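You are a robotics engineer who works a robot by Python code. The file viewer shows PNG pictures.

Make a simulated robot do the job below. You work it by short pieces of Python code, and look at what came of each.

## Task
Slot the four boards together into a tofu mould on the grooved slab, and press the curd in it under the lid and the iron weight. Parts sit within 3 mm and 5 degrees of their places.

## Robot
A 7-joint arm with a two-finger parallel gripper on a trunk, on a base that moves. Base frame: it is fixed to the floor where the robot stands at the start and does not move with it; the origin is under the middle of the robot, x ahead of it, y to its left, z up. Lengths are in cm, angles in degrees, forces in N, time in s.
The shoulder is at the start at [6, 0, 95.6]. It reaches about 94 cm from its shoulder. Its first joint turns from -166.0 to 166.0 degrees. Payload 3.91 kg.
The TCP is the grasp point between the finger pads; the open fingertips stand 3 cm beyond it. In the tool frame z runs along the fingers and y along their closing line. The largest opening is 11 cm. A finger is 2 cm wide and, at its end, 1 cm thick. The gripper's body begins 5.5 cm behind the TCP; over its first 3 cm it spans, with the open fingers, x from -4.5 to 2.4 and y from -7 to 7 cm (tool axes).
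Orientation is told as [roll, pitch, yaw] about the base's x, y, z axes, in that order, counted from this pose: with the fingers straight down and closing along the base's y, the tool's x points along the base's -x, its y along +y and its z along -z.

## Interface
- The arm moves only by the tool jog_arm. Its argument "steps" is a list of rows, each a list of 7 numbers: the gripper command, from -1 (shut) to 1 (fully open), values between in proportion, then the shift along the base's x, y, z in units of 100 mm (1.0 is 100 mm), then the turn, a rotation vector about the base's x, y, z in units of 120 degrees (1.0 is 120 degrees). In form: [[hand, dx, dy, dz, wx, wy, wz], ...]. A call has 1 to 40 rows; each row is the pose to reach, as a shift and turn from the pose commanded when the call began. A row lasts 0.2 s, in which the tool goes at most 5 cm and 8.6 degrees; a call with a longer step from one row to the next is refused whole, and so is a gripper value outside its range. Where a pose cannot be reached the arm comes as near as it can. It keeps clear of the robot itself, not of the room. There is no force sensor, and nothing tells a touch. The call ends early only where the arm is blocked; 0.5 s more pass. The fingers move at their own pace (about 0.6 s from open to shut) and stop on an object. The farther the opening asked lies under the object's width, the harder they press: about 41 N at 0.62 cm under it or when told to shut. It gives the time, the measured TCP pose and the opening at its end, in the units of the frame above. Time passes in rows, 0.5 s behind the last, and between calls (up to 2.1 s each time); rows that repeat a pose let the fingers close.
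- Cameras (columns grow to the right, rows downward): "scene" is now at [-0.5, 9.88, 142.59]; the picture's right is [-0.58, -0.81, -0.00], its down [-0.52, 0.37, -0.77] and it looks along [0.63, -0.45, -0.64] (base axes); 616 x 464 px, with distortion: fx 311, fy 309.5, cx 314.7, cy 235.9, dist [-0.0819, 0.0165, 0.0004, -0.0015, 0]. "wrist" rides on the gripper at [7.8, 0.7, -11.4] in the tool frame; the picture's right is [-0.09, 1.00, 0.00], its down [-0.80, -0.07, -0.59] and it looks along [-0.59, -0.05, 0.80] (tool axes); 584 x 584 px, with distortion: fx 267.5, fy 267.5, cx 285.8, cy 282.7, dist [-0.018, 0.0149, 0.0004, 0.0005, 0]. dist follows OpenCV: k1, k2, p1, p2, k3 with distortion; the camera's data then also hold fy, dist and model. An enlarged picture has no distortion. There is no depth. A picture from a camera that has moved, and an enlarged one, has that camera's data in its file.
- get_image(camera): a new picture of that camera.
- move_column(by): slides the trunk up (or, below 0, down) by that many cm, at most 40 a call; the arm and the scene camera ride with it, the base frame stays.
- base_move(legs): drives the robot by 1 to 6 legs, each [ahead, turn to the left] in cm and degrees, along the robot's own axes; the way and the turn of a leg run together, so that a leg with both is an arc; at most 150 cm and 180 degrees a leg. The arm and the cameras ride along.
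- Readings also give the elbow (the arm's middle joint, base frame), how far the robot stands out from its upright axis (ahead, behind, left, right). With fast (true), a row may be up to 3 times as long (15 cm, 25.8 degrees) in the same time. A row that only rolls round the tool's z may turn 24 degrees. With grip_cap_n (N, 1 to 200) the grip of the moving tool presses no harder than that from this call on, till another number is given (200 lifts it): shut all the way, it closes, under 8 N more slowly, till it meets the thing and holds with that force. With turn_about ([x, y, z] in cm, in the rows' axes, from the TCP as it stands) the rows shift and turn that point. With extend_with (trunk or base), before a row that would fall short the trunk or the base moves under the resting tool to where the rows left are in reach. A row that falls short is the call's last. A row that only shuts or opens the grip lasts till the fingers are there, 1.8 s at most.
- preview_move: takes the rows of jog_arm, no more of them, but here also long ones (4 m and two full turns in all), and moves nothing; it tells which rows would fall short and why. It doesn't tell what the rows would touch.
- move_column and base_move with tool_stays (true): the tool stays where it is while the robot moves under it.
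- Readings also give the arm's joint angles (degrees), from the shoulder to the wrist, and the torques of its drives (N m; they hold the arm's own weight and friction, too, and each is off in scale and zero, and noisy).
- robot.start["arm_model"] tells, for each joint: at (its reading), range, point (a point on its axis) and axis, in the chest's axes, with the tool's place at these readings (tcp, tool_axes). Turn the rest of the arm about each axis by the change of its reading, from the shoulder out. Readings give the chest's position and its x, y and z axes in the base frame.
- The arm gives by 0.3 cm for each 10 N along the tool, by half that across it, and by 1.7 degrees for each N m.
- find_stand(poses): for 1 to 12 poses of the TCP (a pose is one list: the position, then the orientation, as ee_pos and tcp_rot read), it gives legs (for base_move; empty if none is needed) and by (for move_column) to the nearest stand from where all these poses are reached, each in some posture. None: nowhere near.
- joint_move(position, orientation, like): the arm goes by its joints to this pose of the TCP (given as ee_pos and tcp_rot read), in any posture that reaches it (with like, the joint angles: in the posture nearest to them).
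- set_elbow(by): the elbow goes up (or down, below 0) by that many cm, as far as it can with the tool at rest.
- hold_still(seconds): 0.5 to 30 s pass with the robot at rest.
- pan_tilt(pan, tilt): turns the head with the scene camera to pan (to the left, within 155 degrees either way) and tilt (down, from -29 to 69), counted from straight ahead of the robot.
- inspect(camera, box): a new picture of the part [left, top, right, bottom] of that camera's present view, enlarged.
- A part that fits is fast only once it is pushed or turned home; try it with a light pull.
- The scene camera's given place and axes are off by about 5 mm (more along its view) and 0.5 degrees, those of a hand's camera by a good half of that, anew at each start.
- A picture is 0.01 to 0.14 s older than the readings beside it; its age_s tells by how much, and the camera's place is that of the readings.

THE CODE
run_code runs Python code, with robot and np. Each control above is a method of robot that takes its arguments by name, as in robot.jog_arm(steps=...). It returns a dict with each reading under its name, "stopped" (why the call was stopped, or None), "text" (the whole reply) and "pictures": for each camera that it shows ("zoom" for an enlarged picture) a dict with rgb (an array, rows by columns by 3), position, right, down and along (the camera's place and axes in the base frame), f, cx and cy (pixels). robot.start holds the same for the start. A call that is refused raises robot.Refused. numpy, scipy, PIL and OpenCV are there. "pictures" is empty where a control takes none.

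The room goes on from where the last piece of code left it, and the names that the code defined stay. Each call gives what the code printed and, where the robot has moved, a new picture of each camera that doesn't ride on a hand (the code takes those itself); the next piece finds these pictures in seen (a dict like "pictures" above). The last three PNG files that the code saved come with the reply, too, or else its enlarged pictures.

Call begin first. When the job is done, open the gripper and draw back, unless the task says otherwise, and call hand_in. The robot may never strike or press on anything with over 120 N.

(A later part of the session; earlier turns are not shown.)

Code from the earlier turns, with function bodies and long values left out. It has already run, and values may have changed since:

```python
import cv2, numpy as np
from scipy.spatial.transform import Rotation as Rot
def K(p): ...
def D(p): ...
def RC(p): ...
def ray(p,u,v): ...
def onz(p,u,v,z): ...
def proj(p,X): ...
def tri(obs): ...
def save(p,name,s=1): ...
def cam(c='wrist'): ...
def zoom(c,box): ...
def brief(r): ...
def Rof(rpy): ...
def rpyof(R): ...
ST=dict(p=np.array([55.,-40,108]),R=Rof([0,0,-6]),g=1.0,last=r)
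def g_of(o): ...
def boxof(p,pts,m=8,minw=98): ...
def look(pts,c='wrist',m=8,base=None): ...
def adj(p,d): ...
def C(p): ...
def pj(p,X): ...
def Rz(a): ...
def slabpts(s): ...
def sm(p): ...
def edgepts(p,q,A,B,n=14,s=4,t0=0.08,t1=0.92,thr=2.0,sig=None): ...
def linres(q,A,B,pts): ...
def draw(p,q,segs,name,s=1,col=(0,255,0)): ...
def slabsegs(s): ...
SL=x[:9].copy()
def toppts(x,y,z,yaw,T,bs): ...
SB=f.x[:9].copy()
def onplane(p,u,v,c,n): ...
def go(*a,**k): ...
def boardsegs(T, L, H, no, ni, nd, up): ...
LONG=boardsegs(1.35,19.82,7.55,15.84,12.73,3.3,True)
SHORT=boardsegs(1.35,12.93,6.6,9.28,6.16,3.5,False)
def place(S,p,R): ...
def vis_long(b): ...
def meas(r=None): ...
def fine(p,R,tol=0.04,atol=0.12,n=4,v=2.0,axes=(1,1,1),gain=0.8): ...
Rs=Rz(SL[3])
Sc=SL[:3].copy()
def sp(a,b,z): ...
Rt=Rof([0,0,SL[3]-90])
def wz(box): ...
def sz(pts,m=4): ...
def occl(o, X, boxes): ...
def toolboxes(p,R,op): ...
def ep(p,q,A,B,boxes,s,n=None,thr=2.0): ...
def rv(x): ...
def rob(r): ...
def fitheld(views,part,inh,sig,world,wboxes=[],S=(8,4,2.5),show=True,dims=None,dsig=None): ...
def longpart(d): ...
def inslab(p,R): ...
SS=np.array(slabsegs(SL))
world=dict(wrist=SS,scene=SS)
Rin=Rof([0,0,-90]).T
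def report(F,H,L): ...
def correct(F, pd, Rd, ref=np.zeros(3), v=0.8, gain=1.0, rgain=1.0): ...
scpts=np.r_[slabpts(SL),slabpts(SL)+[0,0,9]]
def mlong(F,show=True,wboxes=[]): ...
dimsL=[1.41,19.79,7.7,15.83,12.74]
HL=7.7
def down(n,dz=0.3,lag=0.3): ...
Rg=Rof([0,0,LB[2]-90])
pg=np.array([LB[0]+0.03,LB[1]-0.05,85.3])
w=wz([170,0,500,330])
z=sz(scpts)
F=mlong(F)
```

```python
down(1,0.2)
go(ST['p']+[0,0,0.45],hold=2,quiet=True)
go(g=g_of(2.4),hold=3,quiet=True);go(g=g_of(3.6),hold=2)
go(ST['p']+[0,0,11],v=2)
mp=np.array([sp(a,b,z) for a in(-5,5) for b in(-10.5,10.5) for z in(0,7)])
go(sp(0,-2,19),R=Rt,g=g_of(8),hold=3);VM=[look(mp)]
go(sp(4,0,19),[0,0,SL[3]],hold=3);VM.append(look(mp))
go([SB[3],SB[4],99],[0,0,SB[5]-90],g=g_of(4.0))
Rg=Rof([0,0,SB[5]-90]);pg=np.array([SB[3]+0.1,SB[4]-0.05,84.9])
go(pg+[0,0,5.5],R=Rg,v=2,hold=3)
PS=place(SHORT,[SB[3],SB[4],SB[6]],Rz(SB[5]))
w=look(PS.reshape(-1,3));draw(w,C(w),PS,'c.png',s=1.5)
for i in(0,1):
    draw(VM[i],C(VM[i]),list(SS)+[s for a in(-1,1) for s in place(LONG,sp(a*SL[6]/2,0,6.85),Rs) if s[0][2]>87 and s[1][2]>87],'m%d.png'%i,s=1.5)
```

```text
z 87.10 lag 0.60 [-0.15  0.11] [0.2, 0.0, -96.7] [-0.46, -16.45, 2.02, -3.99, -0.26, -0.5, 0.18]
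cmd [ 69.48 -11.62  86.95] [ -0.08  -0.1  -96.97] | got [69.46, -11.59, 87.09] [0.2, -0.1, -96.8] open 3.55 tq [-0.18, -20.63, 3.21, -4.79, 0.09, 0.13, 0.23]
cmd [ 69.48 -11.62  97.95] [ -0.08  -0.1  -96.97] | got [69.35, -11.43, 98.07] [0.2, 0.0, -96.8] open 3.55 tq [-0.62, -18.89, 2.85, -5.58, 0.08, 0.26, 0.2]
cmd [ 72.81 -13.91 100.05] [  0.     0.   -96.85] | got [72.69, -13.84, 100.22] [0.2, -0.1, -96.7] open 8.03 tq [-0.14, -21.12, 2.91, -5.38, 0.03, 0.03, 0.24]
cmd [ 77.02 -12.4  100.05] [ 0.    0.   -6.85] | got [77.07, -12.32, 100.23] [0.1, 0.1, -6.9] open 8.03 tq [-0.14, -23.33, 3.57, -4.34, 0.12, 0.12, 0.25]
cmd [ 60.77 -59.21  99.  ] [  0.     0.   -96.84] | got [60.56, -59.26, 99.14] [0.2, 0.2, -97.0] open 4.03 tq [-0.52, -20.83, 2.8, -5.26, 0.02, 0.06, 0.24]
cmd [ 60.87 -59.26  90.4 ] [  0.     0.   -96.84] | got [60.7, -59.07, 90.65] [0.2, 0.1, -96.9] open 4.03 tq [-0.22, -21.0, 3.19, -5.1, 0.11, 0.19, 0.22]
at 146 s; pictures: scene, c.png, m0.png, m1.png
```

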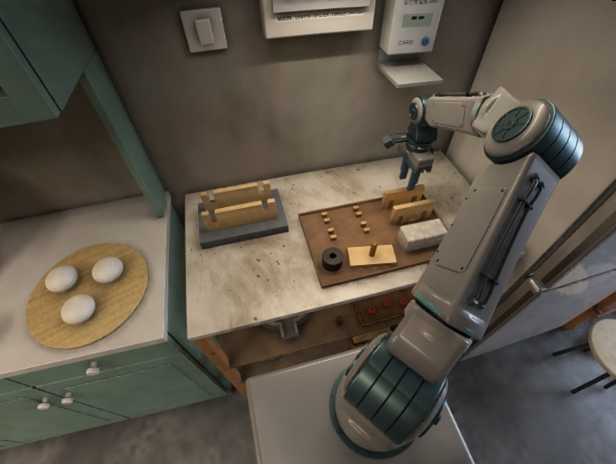

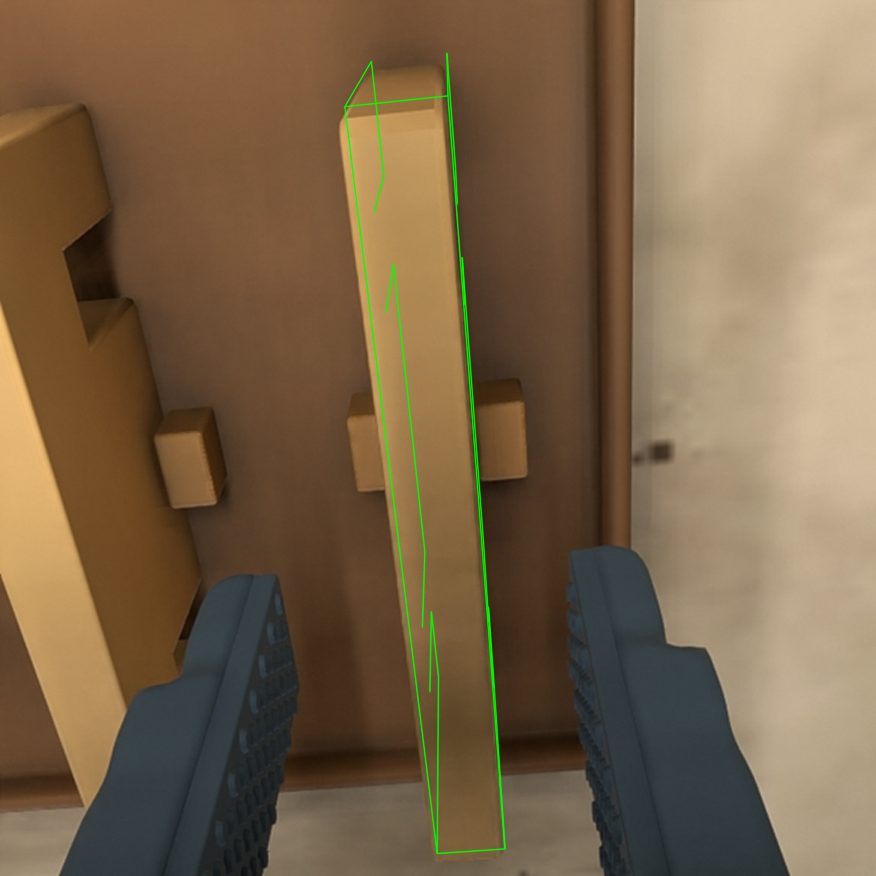

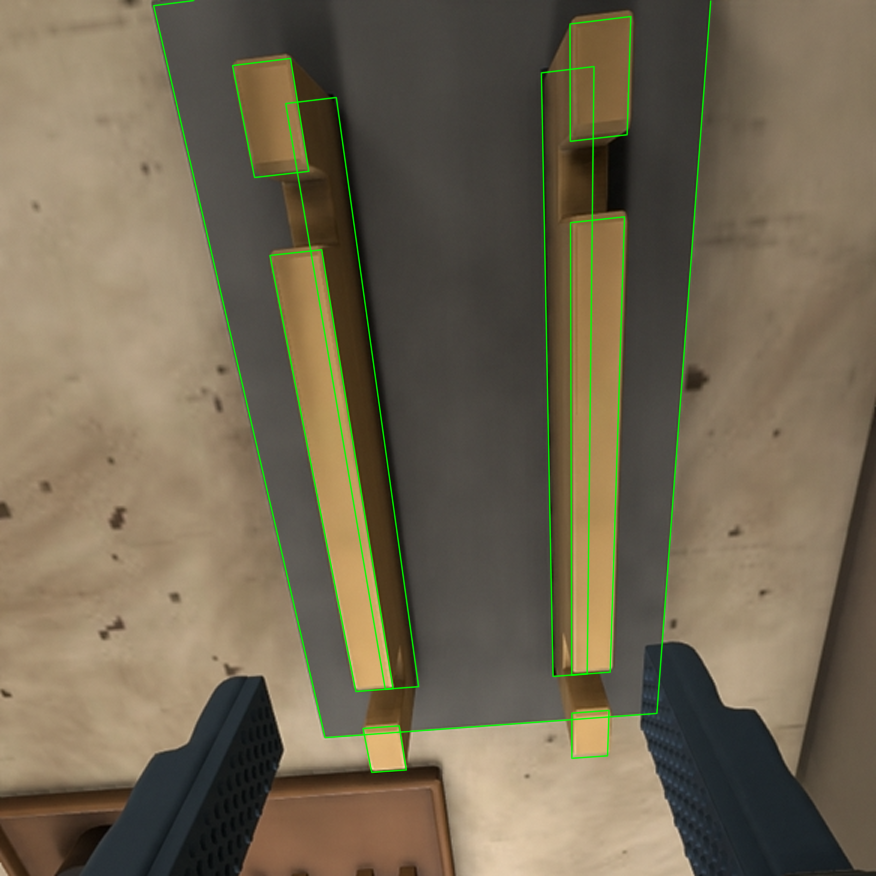

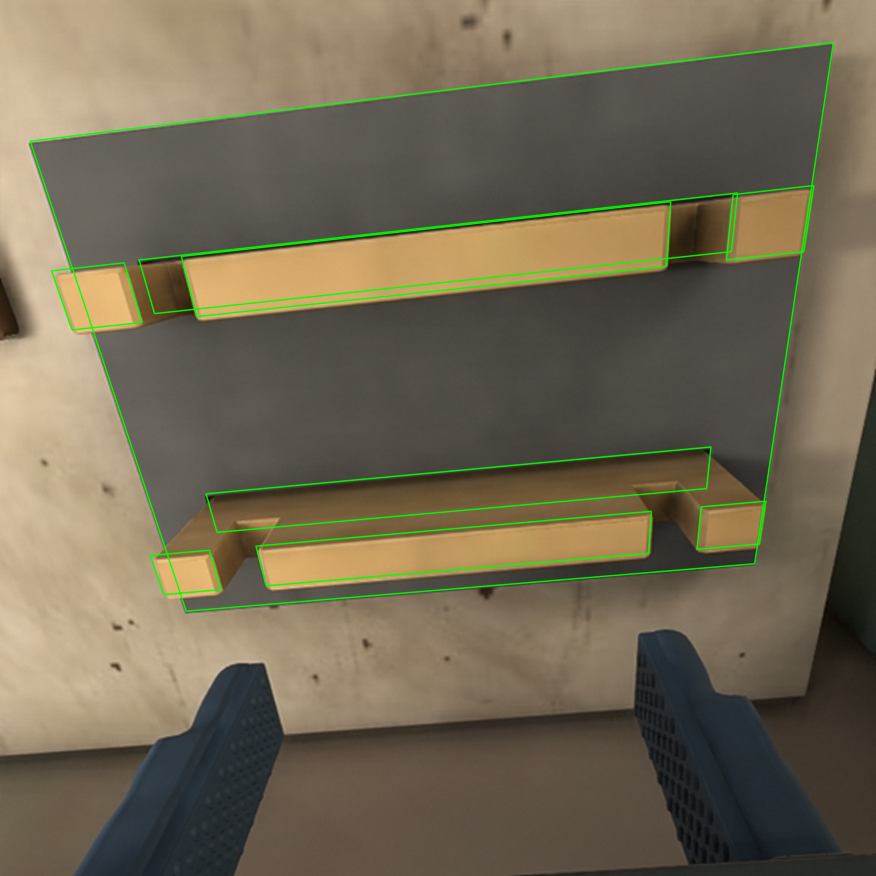

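```python
pg+=np.array([0.02,-0.1,0])
go(pg+[0,0,2],R=Rg,v=1.5,quiet=True);go(pg,R=Rg,v=1,hold=3)
go(g=-1,hold=4,grip_cap_n=15);go(g=-1,hold=3,grip_cap_n=45)
go(pg+[0,0,2.5],R=Rg,v=0.6);go(pg+[0,0,15],R=Rg,v=2)
NB=(15.82+12.75)/4
Rt2=Rof([0,0,SL[3]])
go(sp(0,NB,20),R=Rt2,v=2.5,w=6)
go(sp(0.15,NB,7+6.4+1.5),R=Rt2,v=1.5,hold=4)
w=wz([110,0,450,340]);scp2=np.array([sp(a,b,z) for a in(-8,8) for b in(-12.4,12.4) for z in(0,)]+[sp(6.5,NB,16),sp(6.5,-NB,16)]);z=sz(scp2)
save(w,'a.png',1.5);save(z,'b.png',1.5)
```

```text
cmd [ 60.89 -59.36  84.9 ] [  0.     0.   -96.84] | got [60.83, -59.33, 85.03] [0.2, 0.1, -96.9] open 4.03 tq [-0.27, -22.16, 3.24, -4.59, 0.12, 0.18, 0.22]
cmd [ 60.89 -59.36  84.9 ] [  0.     0.   -96.84] | got [60.88, -59.38, 85.07] [0.2, 0.1, -96.9] open 1.36 tq [-0.2, -21.63, 3.19, -4.8, 0.08, 0.13, 0.21]
cmd [ 60.89 -59.36  84.9 ] [  0.     0.   -96.84] | got [60.88, -59.38, 85.07] [0.1, 0.1, -96.9] open 1.34 tq [-0.19, -21.91, 3.16, -4.67, 0.07, 0.09, 0.22]
cmd [ 60.89 -59.36  87.4 ] [  0.     0.   -96.84] | got [60.74, -59.32, 87.38] [0.2, 0.1, -96.9] open 1.34 tq [-0.14, -22.42, 3.35, -5.16, 0.19, 0.24, 0.19]
cmd [ 60.89 -59.36  99.9 ] [  0.     0.   -96.84] | got [60.7, -59.26, 99.86] [0.1, 0.2, -96.9] open 1.34 tq [-0.38, -20.46, 2.98, -5.75, 0.07, 0.17, 0.21]
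cmd [ 73.9   -4.83 101.05] [ 0.    0.   -6.85] | got [73.81, -4.71, 101.11] [0.3, 0.0, -7.1] open 1.34 tq [-0.16, -22.87, 3.88, -4.63, 0.11, 0.25, 0.25]
cmd [74.05 -4.85 95.95] [ 0.    0.   -6.85] | got [73.78, -4.83, 96.07] [0.3, 0.0, -7.1] open 1.34 tq [-0.39, -22.71, 4.17, -4.48, 0.11, 0.17, 0.22]
at 162 s; pictures: scene, a.png, b.png
```

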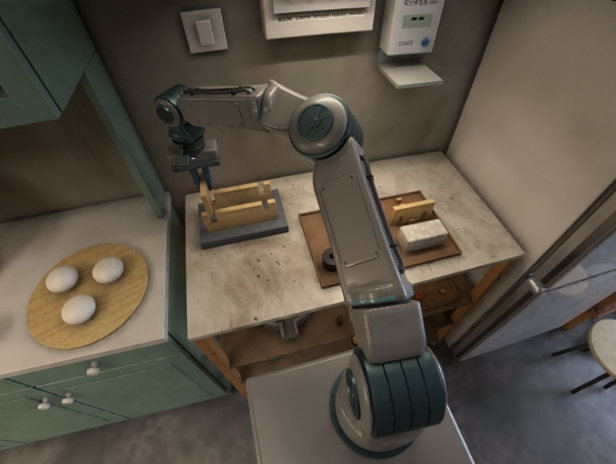

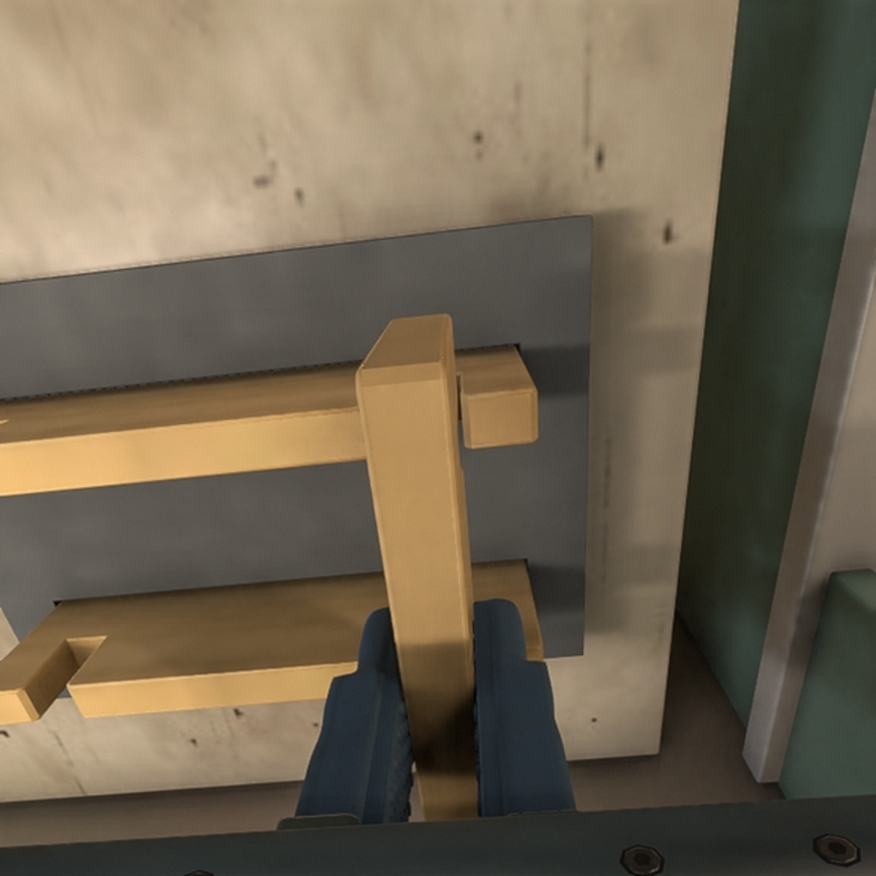

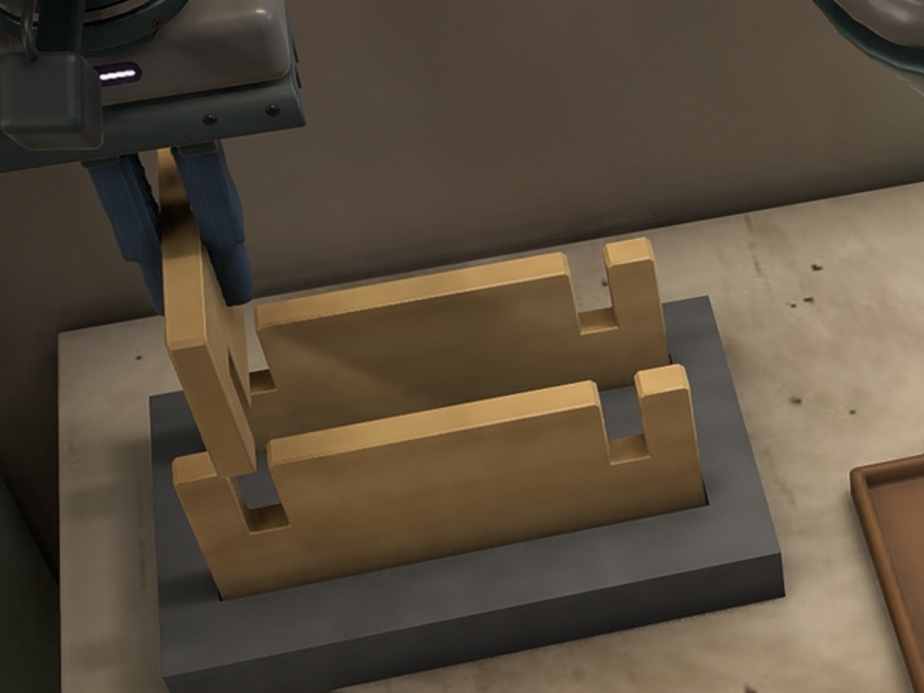

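```python
def shortpart(d):
    T,L,H=d;t=T/2;c=0.12
    W=[((-t,-3,-c),(-t,L/2-.3,-c)),((-.45,L/2,-H+.2),(.45,L/2,-H+.2)),((t,4.9,-H+c),(t,L/2-.3,-H+c)),((t,0,-H+c),(t,2.8,-H+c)),((-t,L/2-c,-.5),(-t,L/2-c,-H+.5))]
    Sg=[((t,-L/2+.3,-c),(t,L/2-.3,-c)),((t,L/2-c,-.4),(t,L/2-c,-H+.4)),((-.45,L/2,-H+.2),(.45,L/2,-H+.2)),((-t,4.9,-H+c),(-t,L/2-.3,-H+c)),((-t,-2.8,-H+c),(-t,2.8,-H+c)),((-.45,-L/2,-.2),(.45,-L/2,-.2))]
    return dict(wrist=np.array(W,float),scene=np.array(Sg,float),box=(np.array([0,0,-H/2]),[t,L/2,H/2]))
ZT=6.99
lp=longpart(dimsL);LBOX=[(sp(a*SL[6]/2,0,ZT-3.85),Rs,[.62,9.8,3.75]) for a in(-1,1)]
wl=[];sl_=[]
for a in(-1,1):
    o=sp(a*SL[6]/2,0.0,ZT)
    sl_+=list(place(lp['scene'][1:],o,Rs))
    wl+=list(place(np.array([((.705,-6,-.12),(.705,6,-.12)),((.705,8.2,-.12),(.705,9.6,-.12)),((.705,-8.2,-.12),(.705,-9.6,-.12)),((-.45,9.9,-.2),(.45,9.9,-.2)),((-.45,-9.9,-.2),(.45,-9.9,-.2))]),o,Rs))
world2=dict(wrist=np.array(list(SS[:4])+wl),scene=np.array(list(SS[:4])+sl_))
dimsS=[1.41,12.92,6.9];Rsb=Rs@Rz(90)
def reportS(F):
    H=F['dims'][2];print('top',(F['p']-Sc)@Rs,Rot.from_matrix(Rs.T@F['R']@Rz(-90)).as_rotvec(degrees=True),'feet',[(F['p']+F['R']@[0,s*3.85,-H]-Sc)@Rs for s in(-1,1)])
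F=fitheld([w,z],shortpart,(np.array([0,-.05,-.35]),Rin),[.3,.08,.3,.3,1.0,.3],world2,wboxes=LBOX,dims=dimsS,dsig=[.02,.04,.15]);reportS(F);print(NB)
```

```text
cost 27.4 n 232 tool err [-0.12 -0.13 -0.13  0.03 -0.17 -0.07] inhand [-0.07  0.08 -0.46] [ 0.05 -0.45 -0.01] dims [ 1.41 12.92  6.76]
top [-0.16  7.06 15.35] [ 0.29 -0.61 -0.3 ] feet [array([3.76, 7.08, 8.64]), array([-3.93,  7.12,  8.56])]
7.1425
at 162 s; pictures: v0.png, v1.png
```

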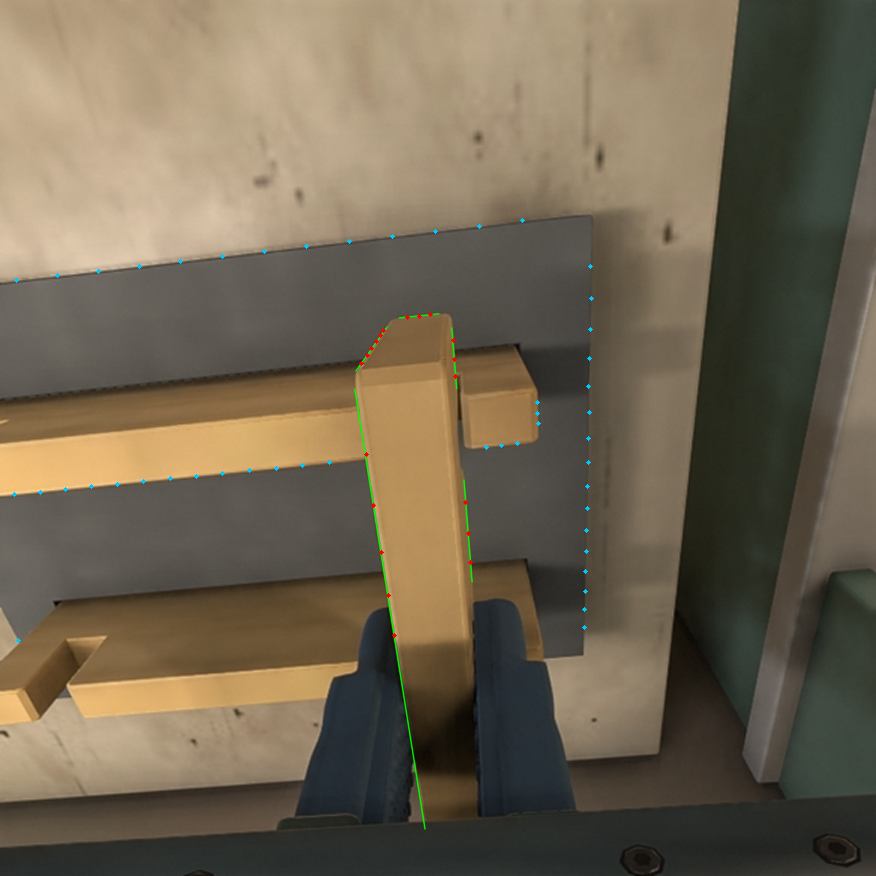

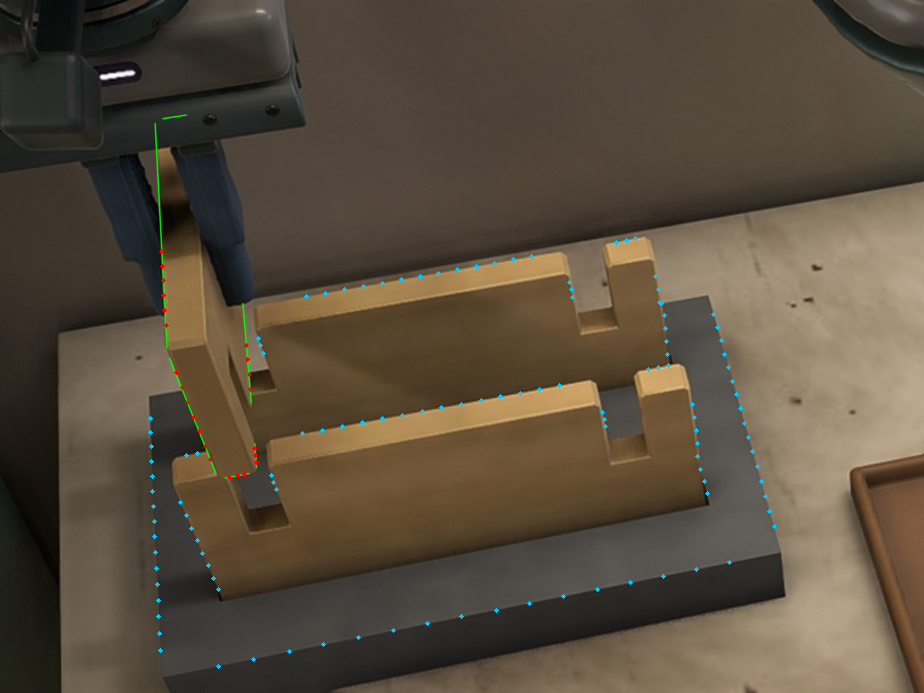

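```python
HS=6.8;dimsS=[1.41,12.92,6.8]
def mshort(F,show=True,S=(5,3,2.5),extra=[]):
    w=wz([110,0,450,340]);z=sz(scp2)
    F=fitheld([w,z],shortpart,F['inh'],[.1,.08,.1,.2,.4,.2],world2,wboxes=LBOX+extra,dims=dimsS,dsig=[.02,.04,.08],show=show,S=S);reportS(F);return F
correct(F,sp(0,NB,ZT+0.3),Rsb,ref=np.array([0,0,-HS]),rgain=0.7)
F=mshort(F)
```

```text
cmd [74.19 -4.8  94.68] [-0.2   0.43 -6.64] | got [74.01, -4.79, 94.83] [-0.2, 0.0, -6.6] open 1.34 tq [-0.33, -23.09, 4.19, -4.48, 0.1, 0.18, 0.23]
cost 27.3 n 231 tool err [-0.02 -0.19 -0.05  0.09 -0.07 -0.05] inhand [ 0.14  0.2  -0.35] [0.06 0.16 0.01] dims [ 1.4  12.94  6.79]
top [-0.03  7.21 14.09] [-0.22 -0.35  0.21] feet [array([3.86, 7.2 , 7.32]), array([-3.84,  7.17,  7.28])]
at 163 s; pictures: scene, v0.png, v1.png
```

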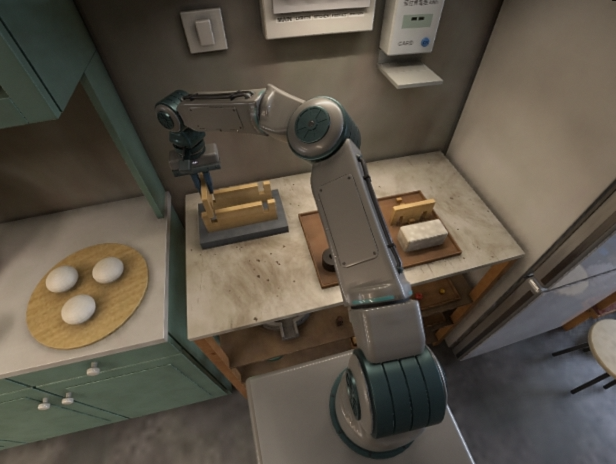

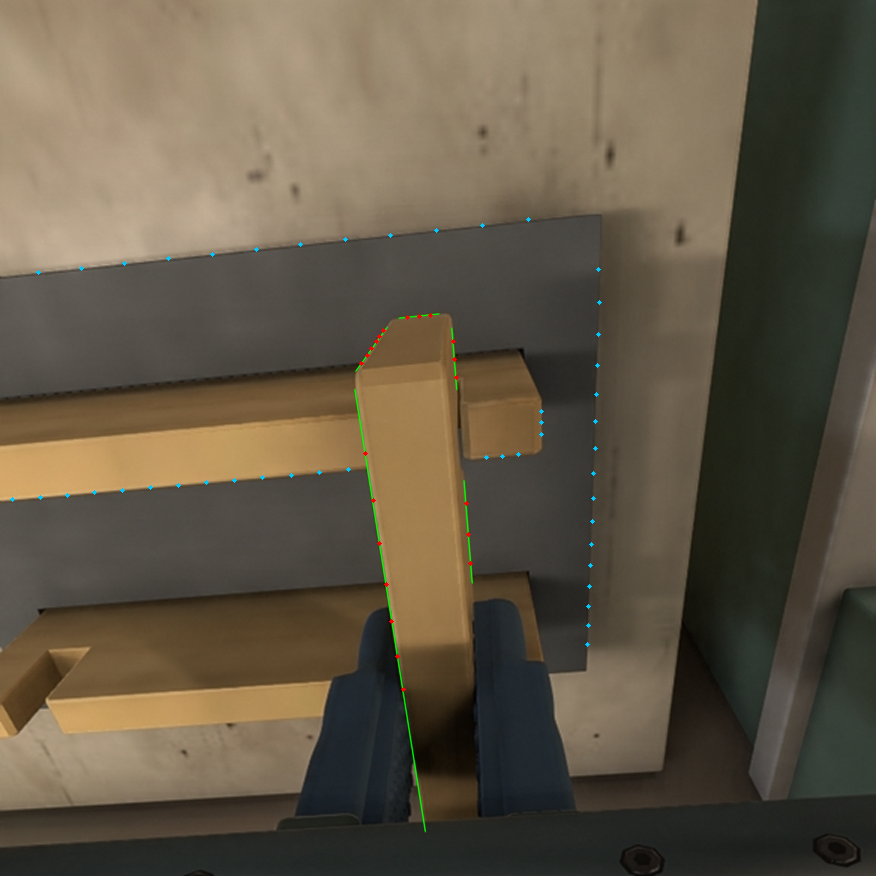

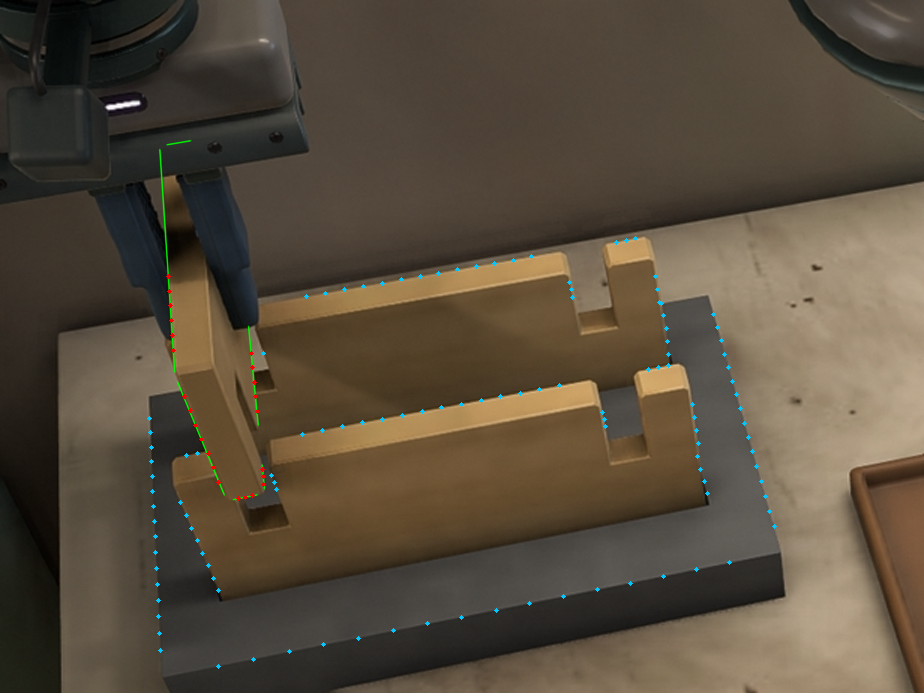

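```python
go(ST['p']+Rs@[0,-0.04,-0.8],v=0.4,hold=1)
down(4,0.55)
F=mshort(F)
```

```text
cmd [74.18 -4.84 93.88] [-0.2   0.43 -6.64] | got [74.06, -4.68, 94.1] [-0.2, 0.0, -6.6] open 1.34 tq [-0.15, -23.04, 4.05, -4.22, 0.02, 0.1, 0.25]
z 93.43 lag 0.10 [-0.15  0.16] [-0.2, 0.1, -6.6] [0.2, -23.16, 4.17, -4.23, 0.06, 0.06, 0.25]
z 92.88 lag 0.10 [-0.06  0.18] [-0.2, 0.1, -6.6] [-0.27, -23.4, 4.27, -4.38, 0.1, 0.17, 0.23]
z 92.27 lag 0.04 [0.01 0.22] [-0.2, 0.1, -6.7] [-0.28, -23.1, 4.16, -4.25, 0.06, 0.1, 0.23]
z 91.70 lag 0.02 [-0.07  0.08] [-0.2, 0.2, -6.7] [-0.29, -23.65, 4.37, -4.31, 0.13, 0.22, 0.21]
cost 23.3 n 220 tool err [ 0.05 -0.13 -0.05  0.07 -0.11 -0.08] inhand [ 0.2   0.05 -0.43] [ 0.01 -0.06 -0.11] dims [ 1.41 12.93  6.74]
top [ 0.06  7.16 11.03] [-0.24 -0.25  0.19] feet [array([3.94, 7.15, 4.31]), array([-3.76,  7.12,  4.27])]
at 166 s; pictures: scene, v0.png, v1.png
```

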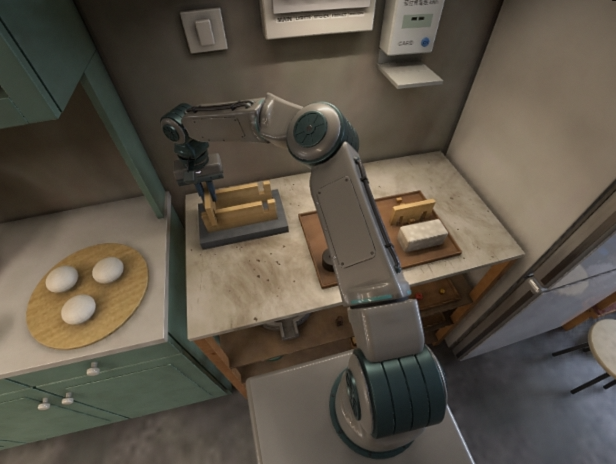

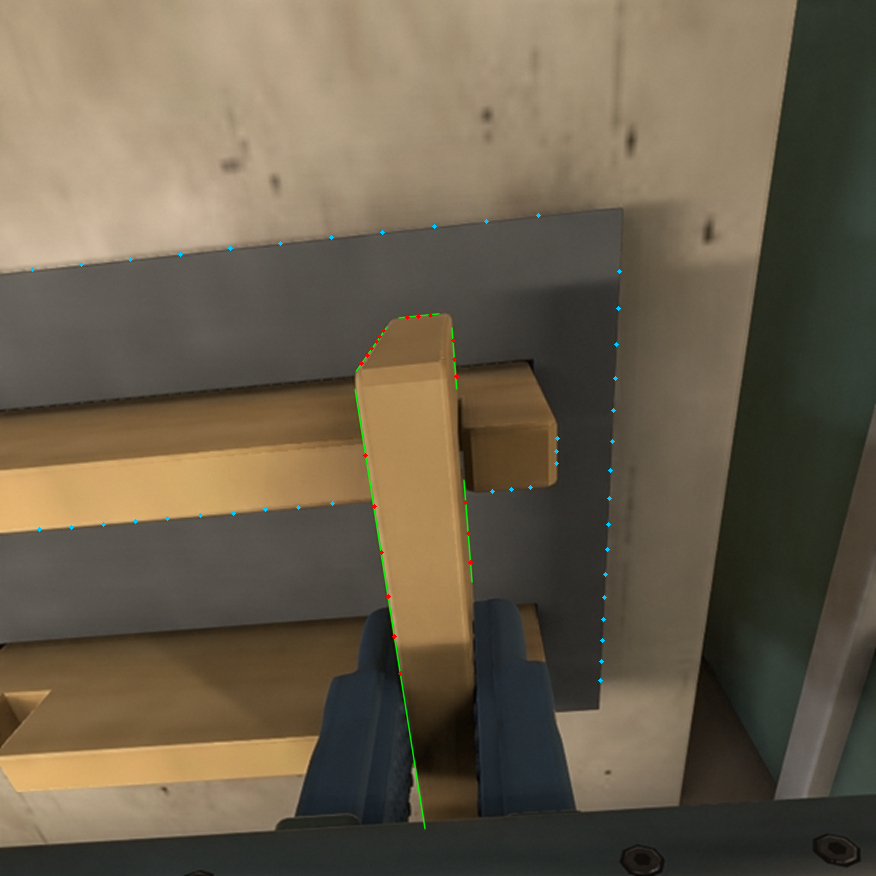

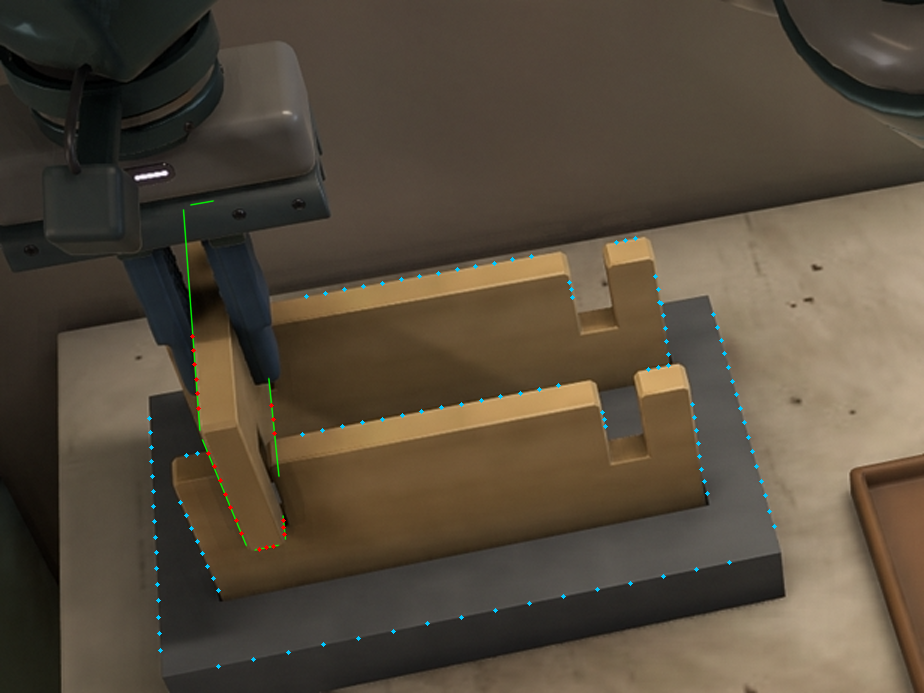

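```python
go(ST['p']+Rs@[-0.07,0,-0.3],hold=1)
down(14,0.32,lag=0.28)
F=mshort(F)
```

```text
cmd [74.11 -4.83 91.38] [-0.2   0.43 -6.64] | got [74.02, -4.88, 91.53] [-0.2, 0.2, -6.7] open 1.34 tq [-0.39, -22.72, 4.17, -4.53, 0.07, 0.11, 0.2]
z 91.07 lag 0.01 [-0.11  0.14] [-0.2, 0.2, -6.6] [-0.57, -23.37, 4.23, -4.31, 0.07, 0.16, 0.21]
z 90.77 lag 0.03 [-0.02 -0.06] [-0.2, 0.1, -6.6] [-0.39, -22.81, 4.13, -4.53, 0.09, 0.19, 0.21]
z 90.34 lag -0.08 [-0.14  0.18] [-0.2, 0.1, -6.6] [-0.31, -22.78, 4.23, -4.34, 0.2, 0.26, 0.22]
z 90.10 lag -0.00 [-0.17  0.  ] [-0.2, 0.2, -6.6] [-0.42, -23.42, 4.57, -4.42, 0.14, 0.35, 0.2]
z 89.77 lag -0.01 [-0.18  0.1 ] [-0.1, 0.6, -6.7] [-0.72, -22.82, 4.65, -4.17, 0.25, 0.24, 0.21]
z 89.52 lag 0.06 [-0.11  0.13] [0.0, 0.5, -6.5] [-0.25, -23.11, 4.36, -4.07, 0.21, 0.34, 0.23]
z 89.23 lag 0.09 [-0.18  0.13] [0.0, 0.6, -6.5] [-0.41, -23.02, 4.31, -4.01, 0.12, 0.13, 0.24]
z 88.98 lag 0.16 [-0.17  0.16] [0.0, 0.6, -6.5] [-0.37, -23.0, 4.36, -4.16, 0.08, 0.09, 0.24]
z 88.61 lag 0.11 [-0.17  0.04] [0.0, 0.6, -6.5] [-0.41, -23.36, 4.3, -3.99, 0.05, 0.1, 0.24]
z 88.35 lag 0.17 [-0.12  0.14] [0.0, 0.6, -6.5] [-0.33, -23.09, 4.27, -4.13, 0.06, 0.1, 0.24]
z 87.94 lag 0.08 [-0.06  0.  ] [0.0, 0.6, -6.5] [-0.31, -23.29, 4.29, -4.09, 0.09, 0.1, 0.23]
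z 87.62 lag 0.08 [-0.16 -0.05] [0.0, 0.5, -6.5] [-0.64, -22.82, 4.21, -4.16, 0.06, 0.28, 0.22]
z 87.47 lag 0.25 [-0.09 -0.02] [0.0, 0.4, -6.7] [-0.1, -22.46, 3.83, -3.81, 0.07, 0.03, 0.24]
z 87.45 lag 0.55 [-0.11 -0.01] [-0.1, 0.2, -6.7] [-0.19, -20.11, 3.13, -3.57, 0.09, 0.04, 0.19]
cost 21.3 n 199 tool err [ 0.08 -0.16  0.14  0.03  0.11 -0.06] inhand [ 0.21  0.13 -0.31] [-0.13 -0.2   0.04] dims [ 1.4  12.92  6.79]
top [-0.01  7.13  6.86] [-0.09 -0.23  0.17] feet [array([3.87, 7.13, 0.08]), array([-3.83,  7.11,  0.05])]
at 175 s; pictures: scene, v0.png, v1.png
```

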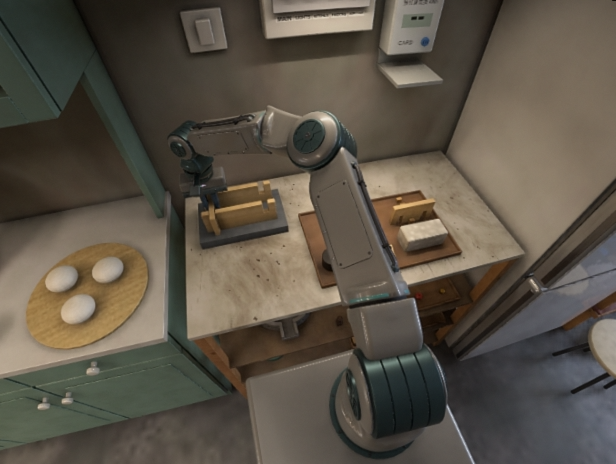

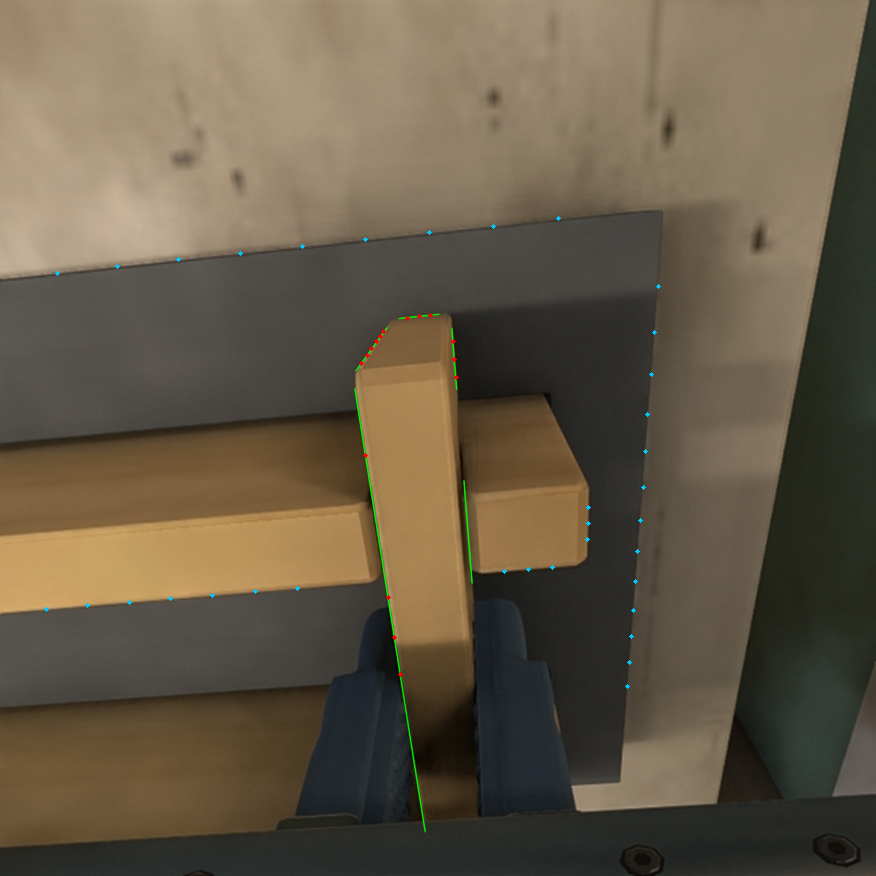

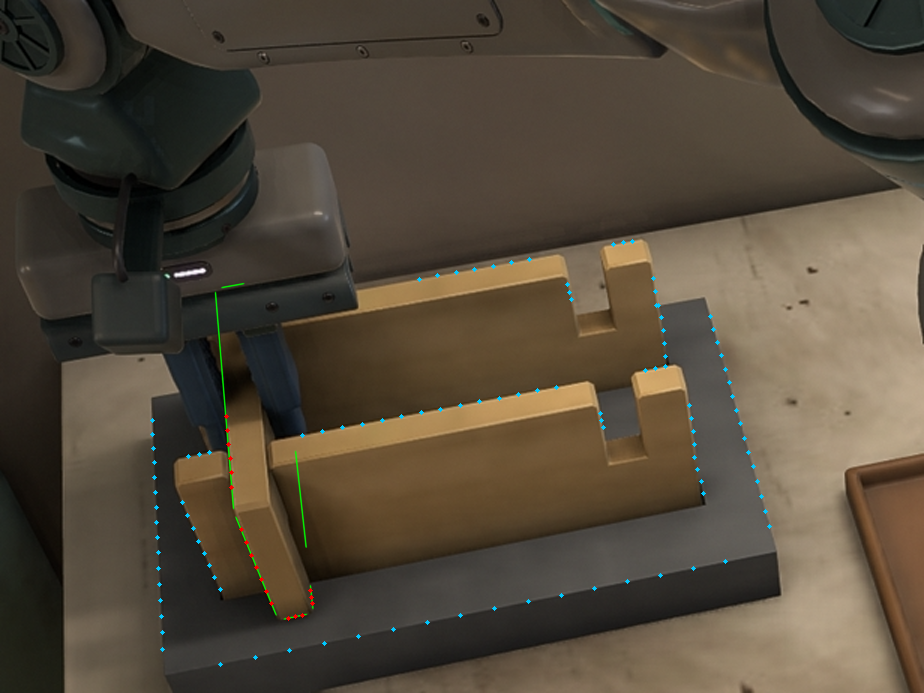

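```python
go(ST['p']+[0,0,0.4],hold=2,quiet=True)
go(g=g_of(2.4),hold=3,quiet=True);go(g=g_of(3.6),hold=2)
go(ST['p']+[0,0,12],v=2)
go([SB[0],SB[1],100],[0,0,SB[2]-90],g=g_of(3.6))
Rg=Rof([0,0,SB[2]-90]);pg=np.array([SB[0]+0.1,SB[1]-0.12,84.9])
go(pg+[0,0,5.5],R=Rg,v=2,hold=3)
PS=place(SHORT,[SB[0],SB[1],SB[6]],Rz(SB[2]))
w=look(PS.reshape(-1,3));draw(w,C(w),PS,'c.png',s=1.5)
save(sz(scpts),'a.png')
```

```text
cmd [74.11 -4.83 87.3 ] [-0.2   0.43 -6.64] | got [74.05, -4.81, 87.44] [-0.1, 0.5, -6.7] open 3.62 tq [-0.16, -23.02, 4.25, -4.03, 0.1, 0.19, 0.23]
cmd [74.11 -4.83 99.3 ] [-0.2   0.43 -6.64] | got [74.01, -4.66, 99.42] [-0.1, 0.5, -6.7] open 3.62 tq [-0.61, -22.15, 3.85, -4.29, 0.07, 0.1, 0.23]
cmd [ 54.31 -58.44 100.  ] [  0.     0.   -96.81] | got [54.25, -58.46, 100.18] [0.0, 0.1, -96.8] open 3.62 tq [-0.53, -18.11, 2.63, -5.27, 0.01, 0.08, 0.25]
cmd [ 54.41 -58.56  90.4 ] [  0.     0.   -96.81] | got [54.41, -58.64, 90.36] [0.1, -0.1, -96.6] open 3.62 tq [0.03, -19.45, 3.15, -4.78, 0.12, 0.15, 0.22]
at 186 s; pictures: scene, c.png, a.png
```

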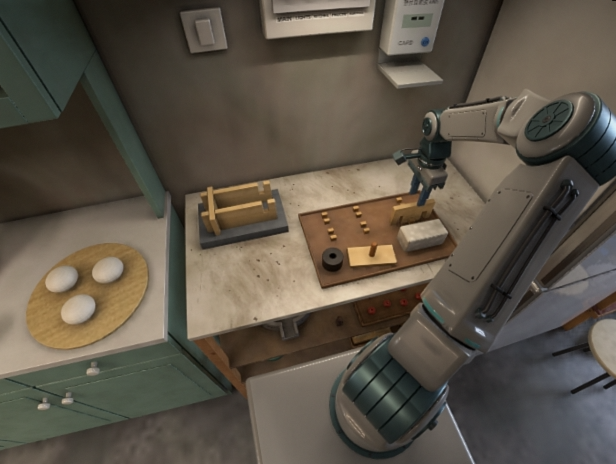

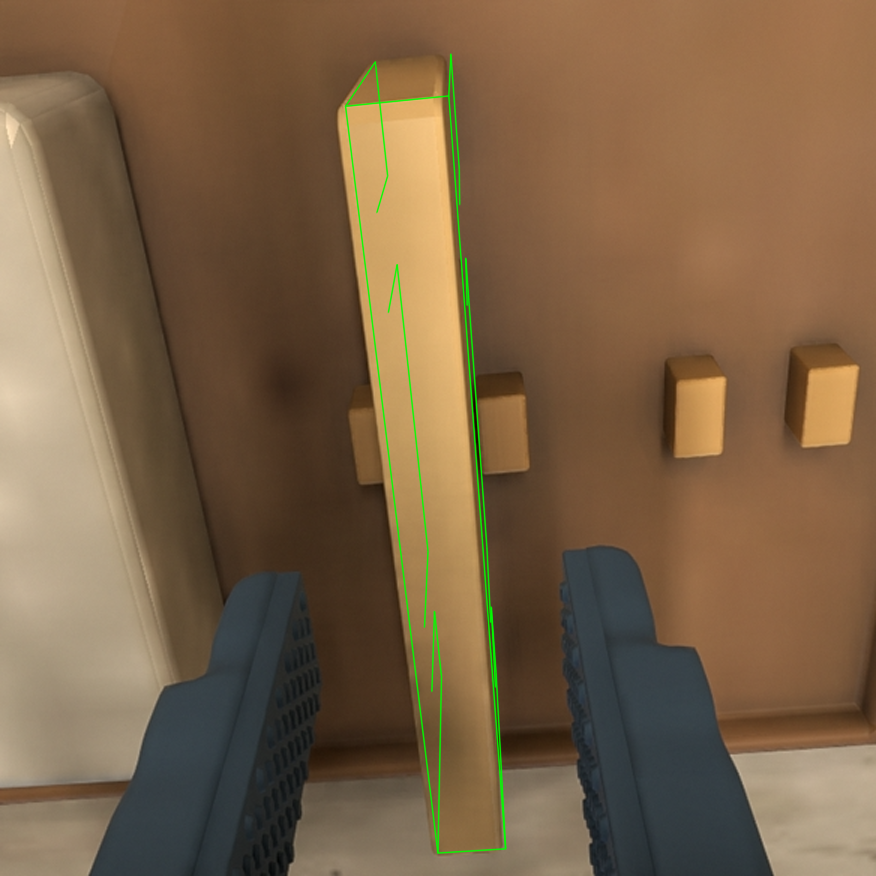

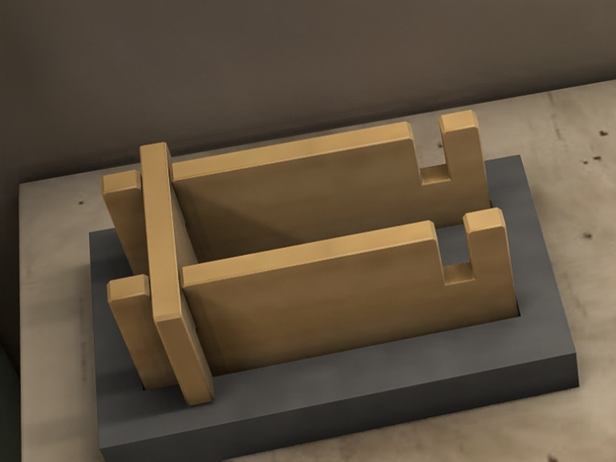

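```python
pg+=np.array([-0.05,0,0])
go(pg+[0,0,2],R=Rg,v=1.5,quiet=True);go(pg,R=Rg,v=1,hold=3)
go(g=-1,hold=4,grip_cap_n=15);go(g=-1,hold=3,grip_cap_n=45)
go(pg+[0,0,2.5],R=Rg,v=0.6);go(pg+[0,0,15],R=Rg,v=2)
go(sp(0,-NB,20),R=Rt2,v=2.5,w=6)
go(sp(0.2,-NB,7+6.4+1.0),R=Rt2,v=1.5,hold=4)
_shortpart=shortpart
def shortpart(d):
    G=_shortpart(d);G['scene']=G['scene']*[-1,1,1];return G
SBOX1=(sp(0,NB,3.45),Rs,[6.55,.8,3.5])
def mshort(F,show=True,S=(5,3,2.5),sig=[.1,.08,.1,.2,.4,.2]):
    w=wz([140,0,480,340]);z=sz(scp2)
    F=fitheld([w,z],shortpart,F['inh'],sig,world2,wboxes=LBOX+[SBOX1],dims=dimsS,dsig=[.02,.04,.05],show=show,S=S);reportS(F);return F
F=mshort(dict(inh=(np.array([0.1,0,-.4]),Rin)),S=(8,4,2.5),sig=[.3,.1,.3,.3,.7,.3])
```

```text
cmd [ 54.36 -58.56  84.9 ] [  0.     0.   -96.81] | got [54.27, -58.47, 85.06] [0.1, -0.1, -96.7] open 3.62 tq [-0.1, -20.22, 3.1, -4.45, 0.12, 0.2, 0.2]
cmd [ 54.36 -58.56  84.9 ] [  0.     0.   -96.81] | got [54.23, -58.47, 85.02] [0.1, 0.0, -96.5] open 1.4 tq [-0.2, -19.5, 2.98, -4.54, 0.07, 0.14, 0.22]
cmd [ 54.36 -58.56  84.9 ] [  0.     0.   -96.81] | got [54.23, -58.47, 85.02] [0.1, 0.0, -96.5] open 1.3 tq [-0.21, -19.61, 3.04, -4.49, 0.04, 0.13, 0.23]
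cmd [ 54.36 -58.56  87.4 ] [  0.     0.   -96.81] | got [54.18, -58.47, 87.47] [0.1, -0.1, -96.7] open 1.3 tq [-0.57, -19.92, 3.04, -4.71, 0.04, 0.17, 0.25]
cmd [ 54.36 -58.56  99.9 ] [  0.     0.   -96.81] | got [54.28, -58.4, 99.99] [0.1, -0.1, -96.7] open 1.3 tq [-0.29, -18.16, 3.0, -5.92, 0.19, 0.27, 0.18]
cmd [ 72.19 -19.01 101.05] [ 0.    0.   -6.85] | got [71.82, -18.74, 101.27] [0.0, -0.4, -6.9] open 1.3 tq [-0.02, -20.57, 4.47, -4.6, 0.18, 0.06, 0.25]
cmd [ 72.39 -19.04  95.45] [ 0.    0.   -6.85] | got [72.26, -18.87, 95.37] [0.1, 0.1, -7.0] open 1.3 tq [-0.13, -21.1, 4.45, -4.54, 0.1, 0.24, 0.21]
cost 20.8 n 230 tool err [-0.09 -0.01 -0.16  0.02 -0.12 -0.06] inhand [-0.16  0.2  -0.62] [ 0.04 -0.18 -0.09] dims [ 1.41 12.92  6.78]
top [ 0.11 -6.81 14.78] [ 0.09 -0.2  -0.12] feet [array([ 3.99, -6.8 ,  8.02]), array([-3.71, -6.79,  7.99])]
at 201 s; pictures: scene, v0.png, v1.png
```

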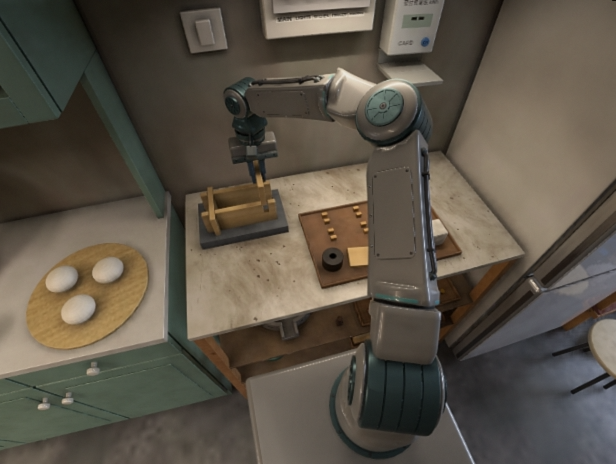

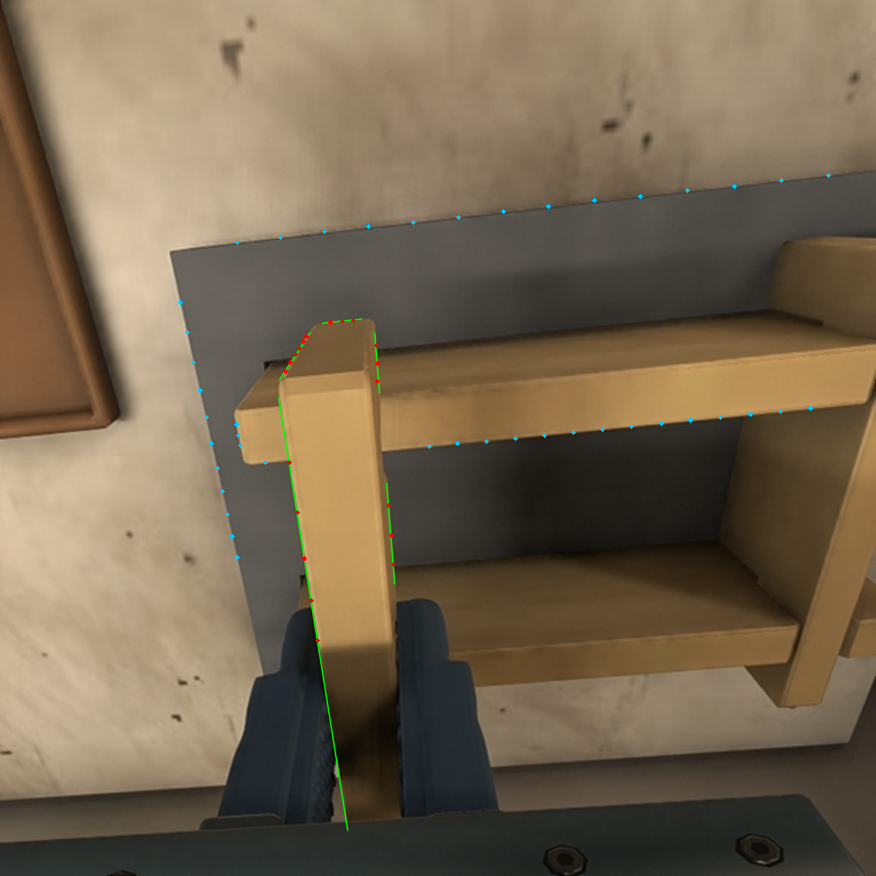

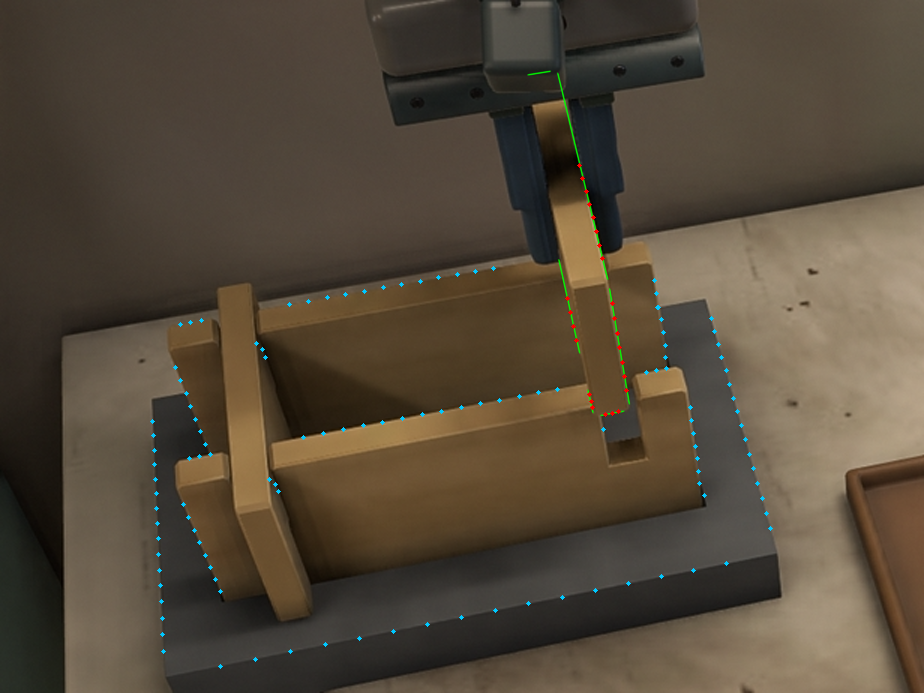

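```python
correct(F,sp(0,-NB,ZT+0.3),Rsb,ref=np.array([0,0,-HS]),rgain=0.6)
F=mshort(F,show=False)
correct(F,sp(0,-NB,4.3),Rsb,ref=np.array([0,0,-HS]),rgain=0.5,v=0.5)
F=mshort(F)
```

```text
cmd [ 72.23 -19.36  94.75] [-0.06  0.12 -6.78] | got [72.2, -18.97, 94.91] [0.1, 0.1, -7.0] open 1.3 tq [-0.2, -20.83, 4.41, -4.55, 0.1, 0.17, 0.22]
cost 30.5 n 210 tool err [ 0.1   0.01 -0.07  0.05 -0.13 -0.08] inhand [-0.23 -0.02 -0.67] [-0.05 -0.07 -0.04] dims [ 1.42 12.91  6.8 ]
top [ 0.33 -7.1  14.46] [ 0.17 -0.26 -0.09] feet [array([ 4.21, -7.08,  7.68]), array([-3.49, -7.07,  7.64])]
cmd [ 71.88 -19.38  91.39] [-0.14  0.25 -6.74] | got [71.88, -19.13, 91.54] [0.1, 0.1, -6.9] open 1.3 tq [0.15, -20.92, 4.42, -4.48, 0.01, 0.37, 0.23]
cost 36.9 n 214 tool err [ 0.04 -0.05 -0.08 -0.07 -0.11 -0.07] inhand [ 0.01  0.05 -0.52] [ 0.11 -0.02  0.06] dims [ 1.41 12.94  6.81]
top [-0.26 -7.28 10.94] [-0.07 -0.28 -0.05] feet [array([ 3.62, -7.29,  4.14]), array([-4.08, -7.29,  4.1 ])]
at 205 s; pictures: scene, v0.png, v1.png
```

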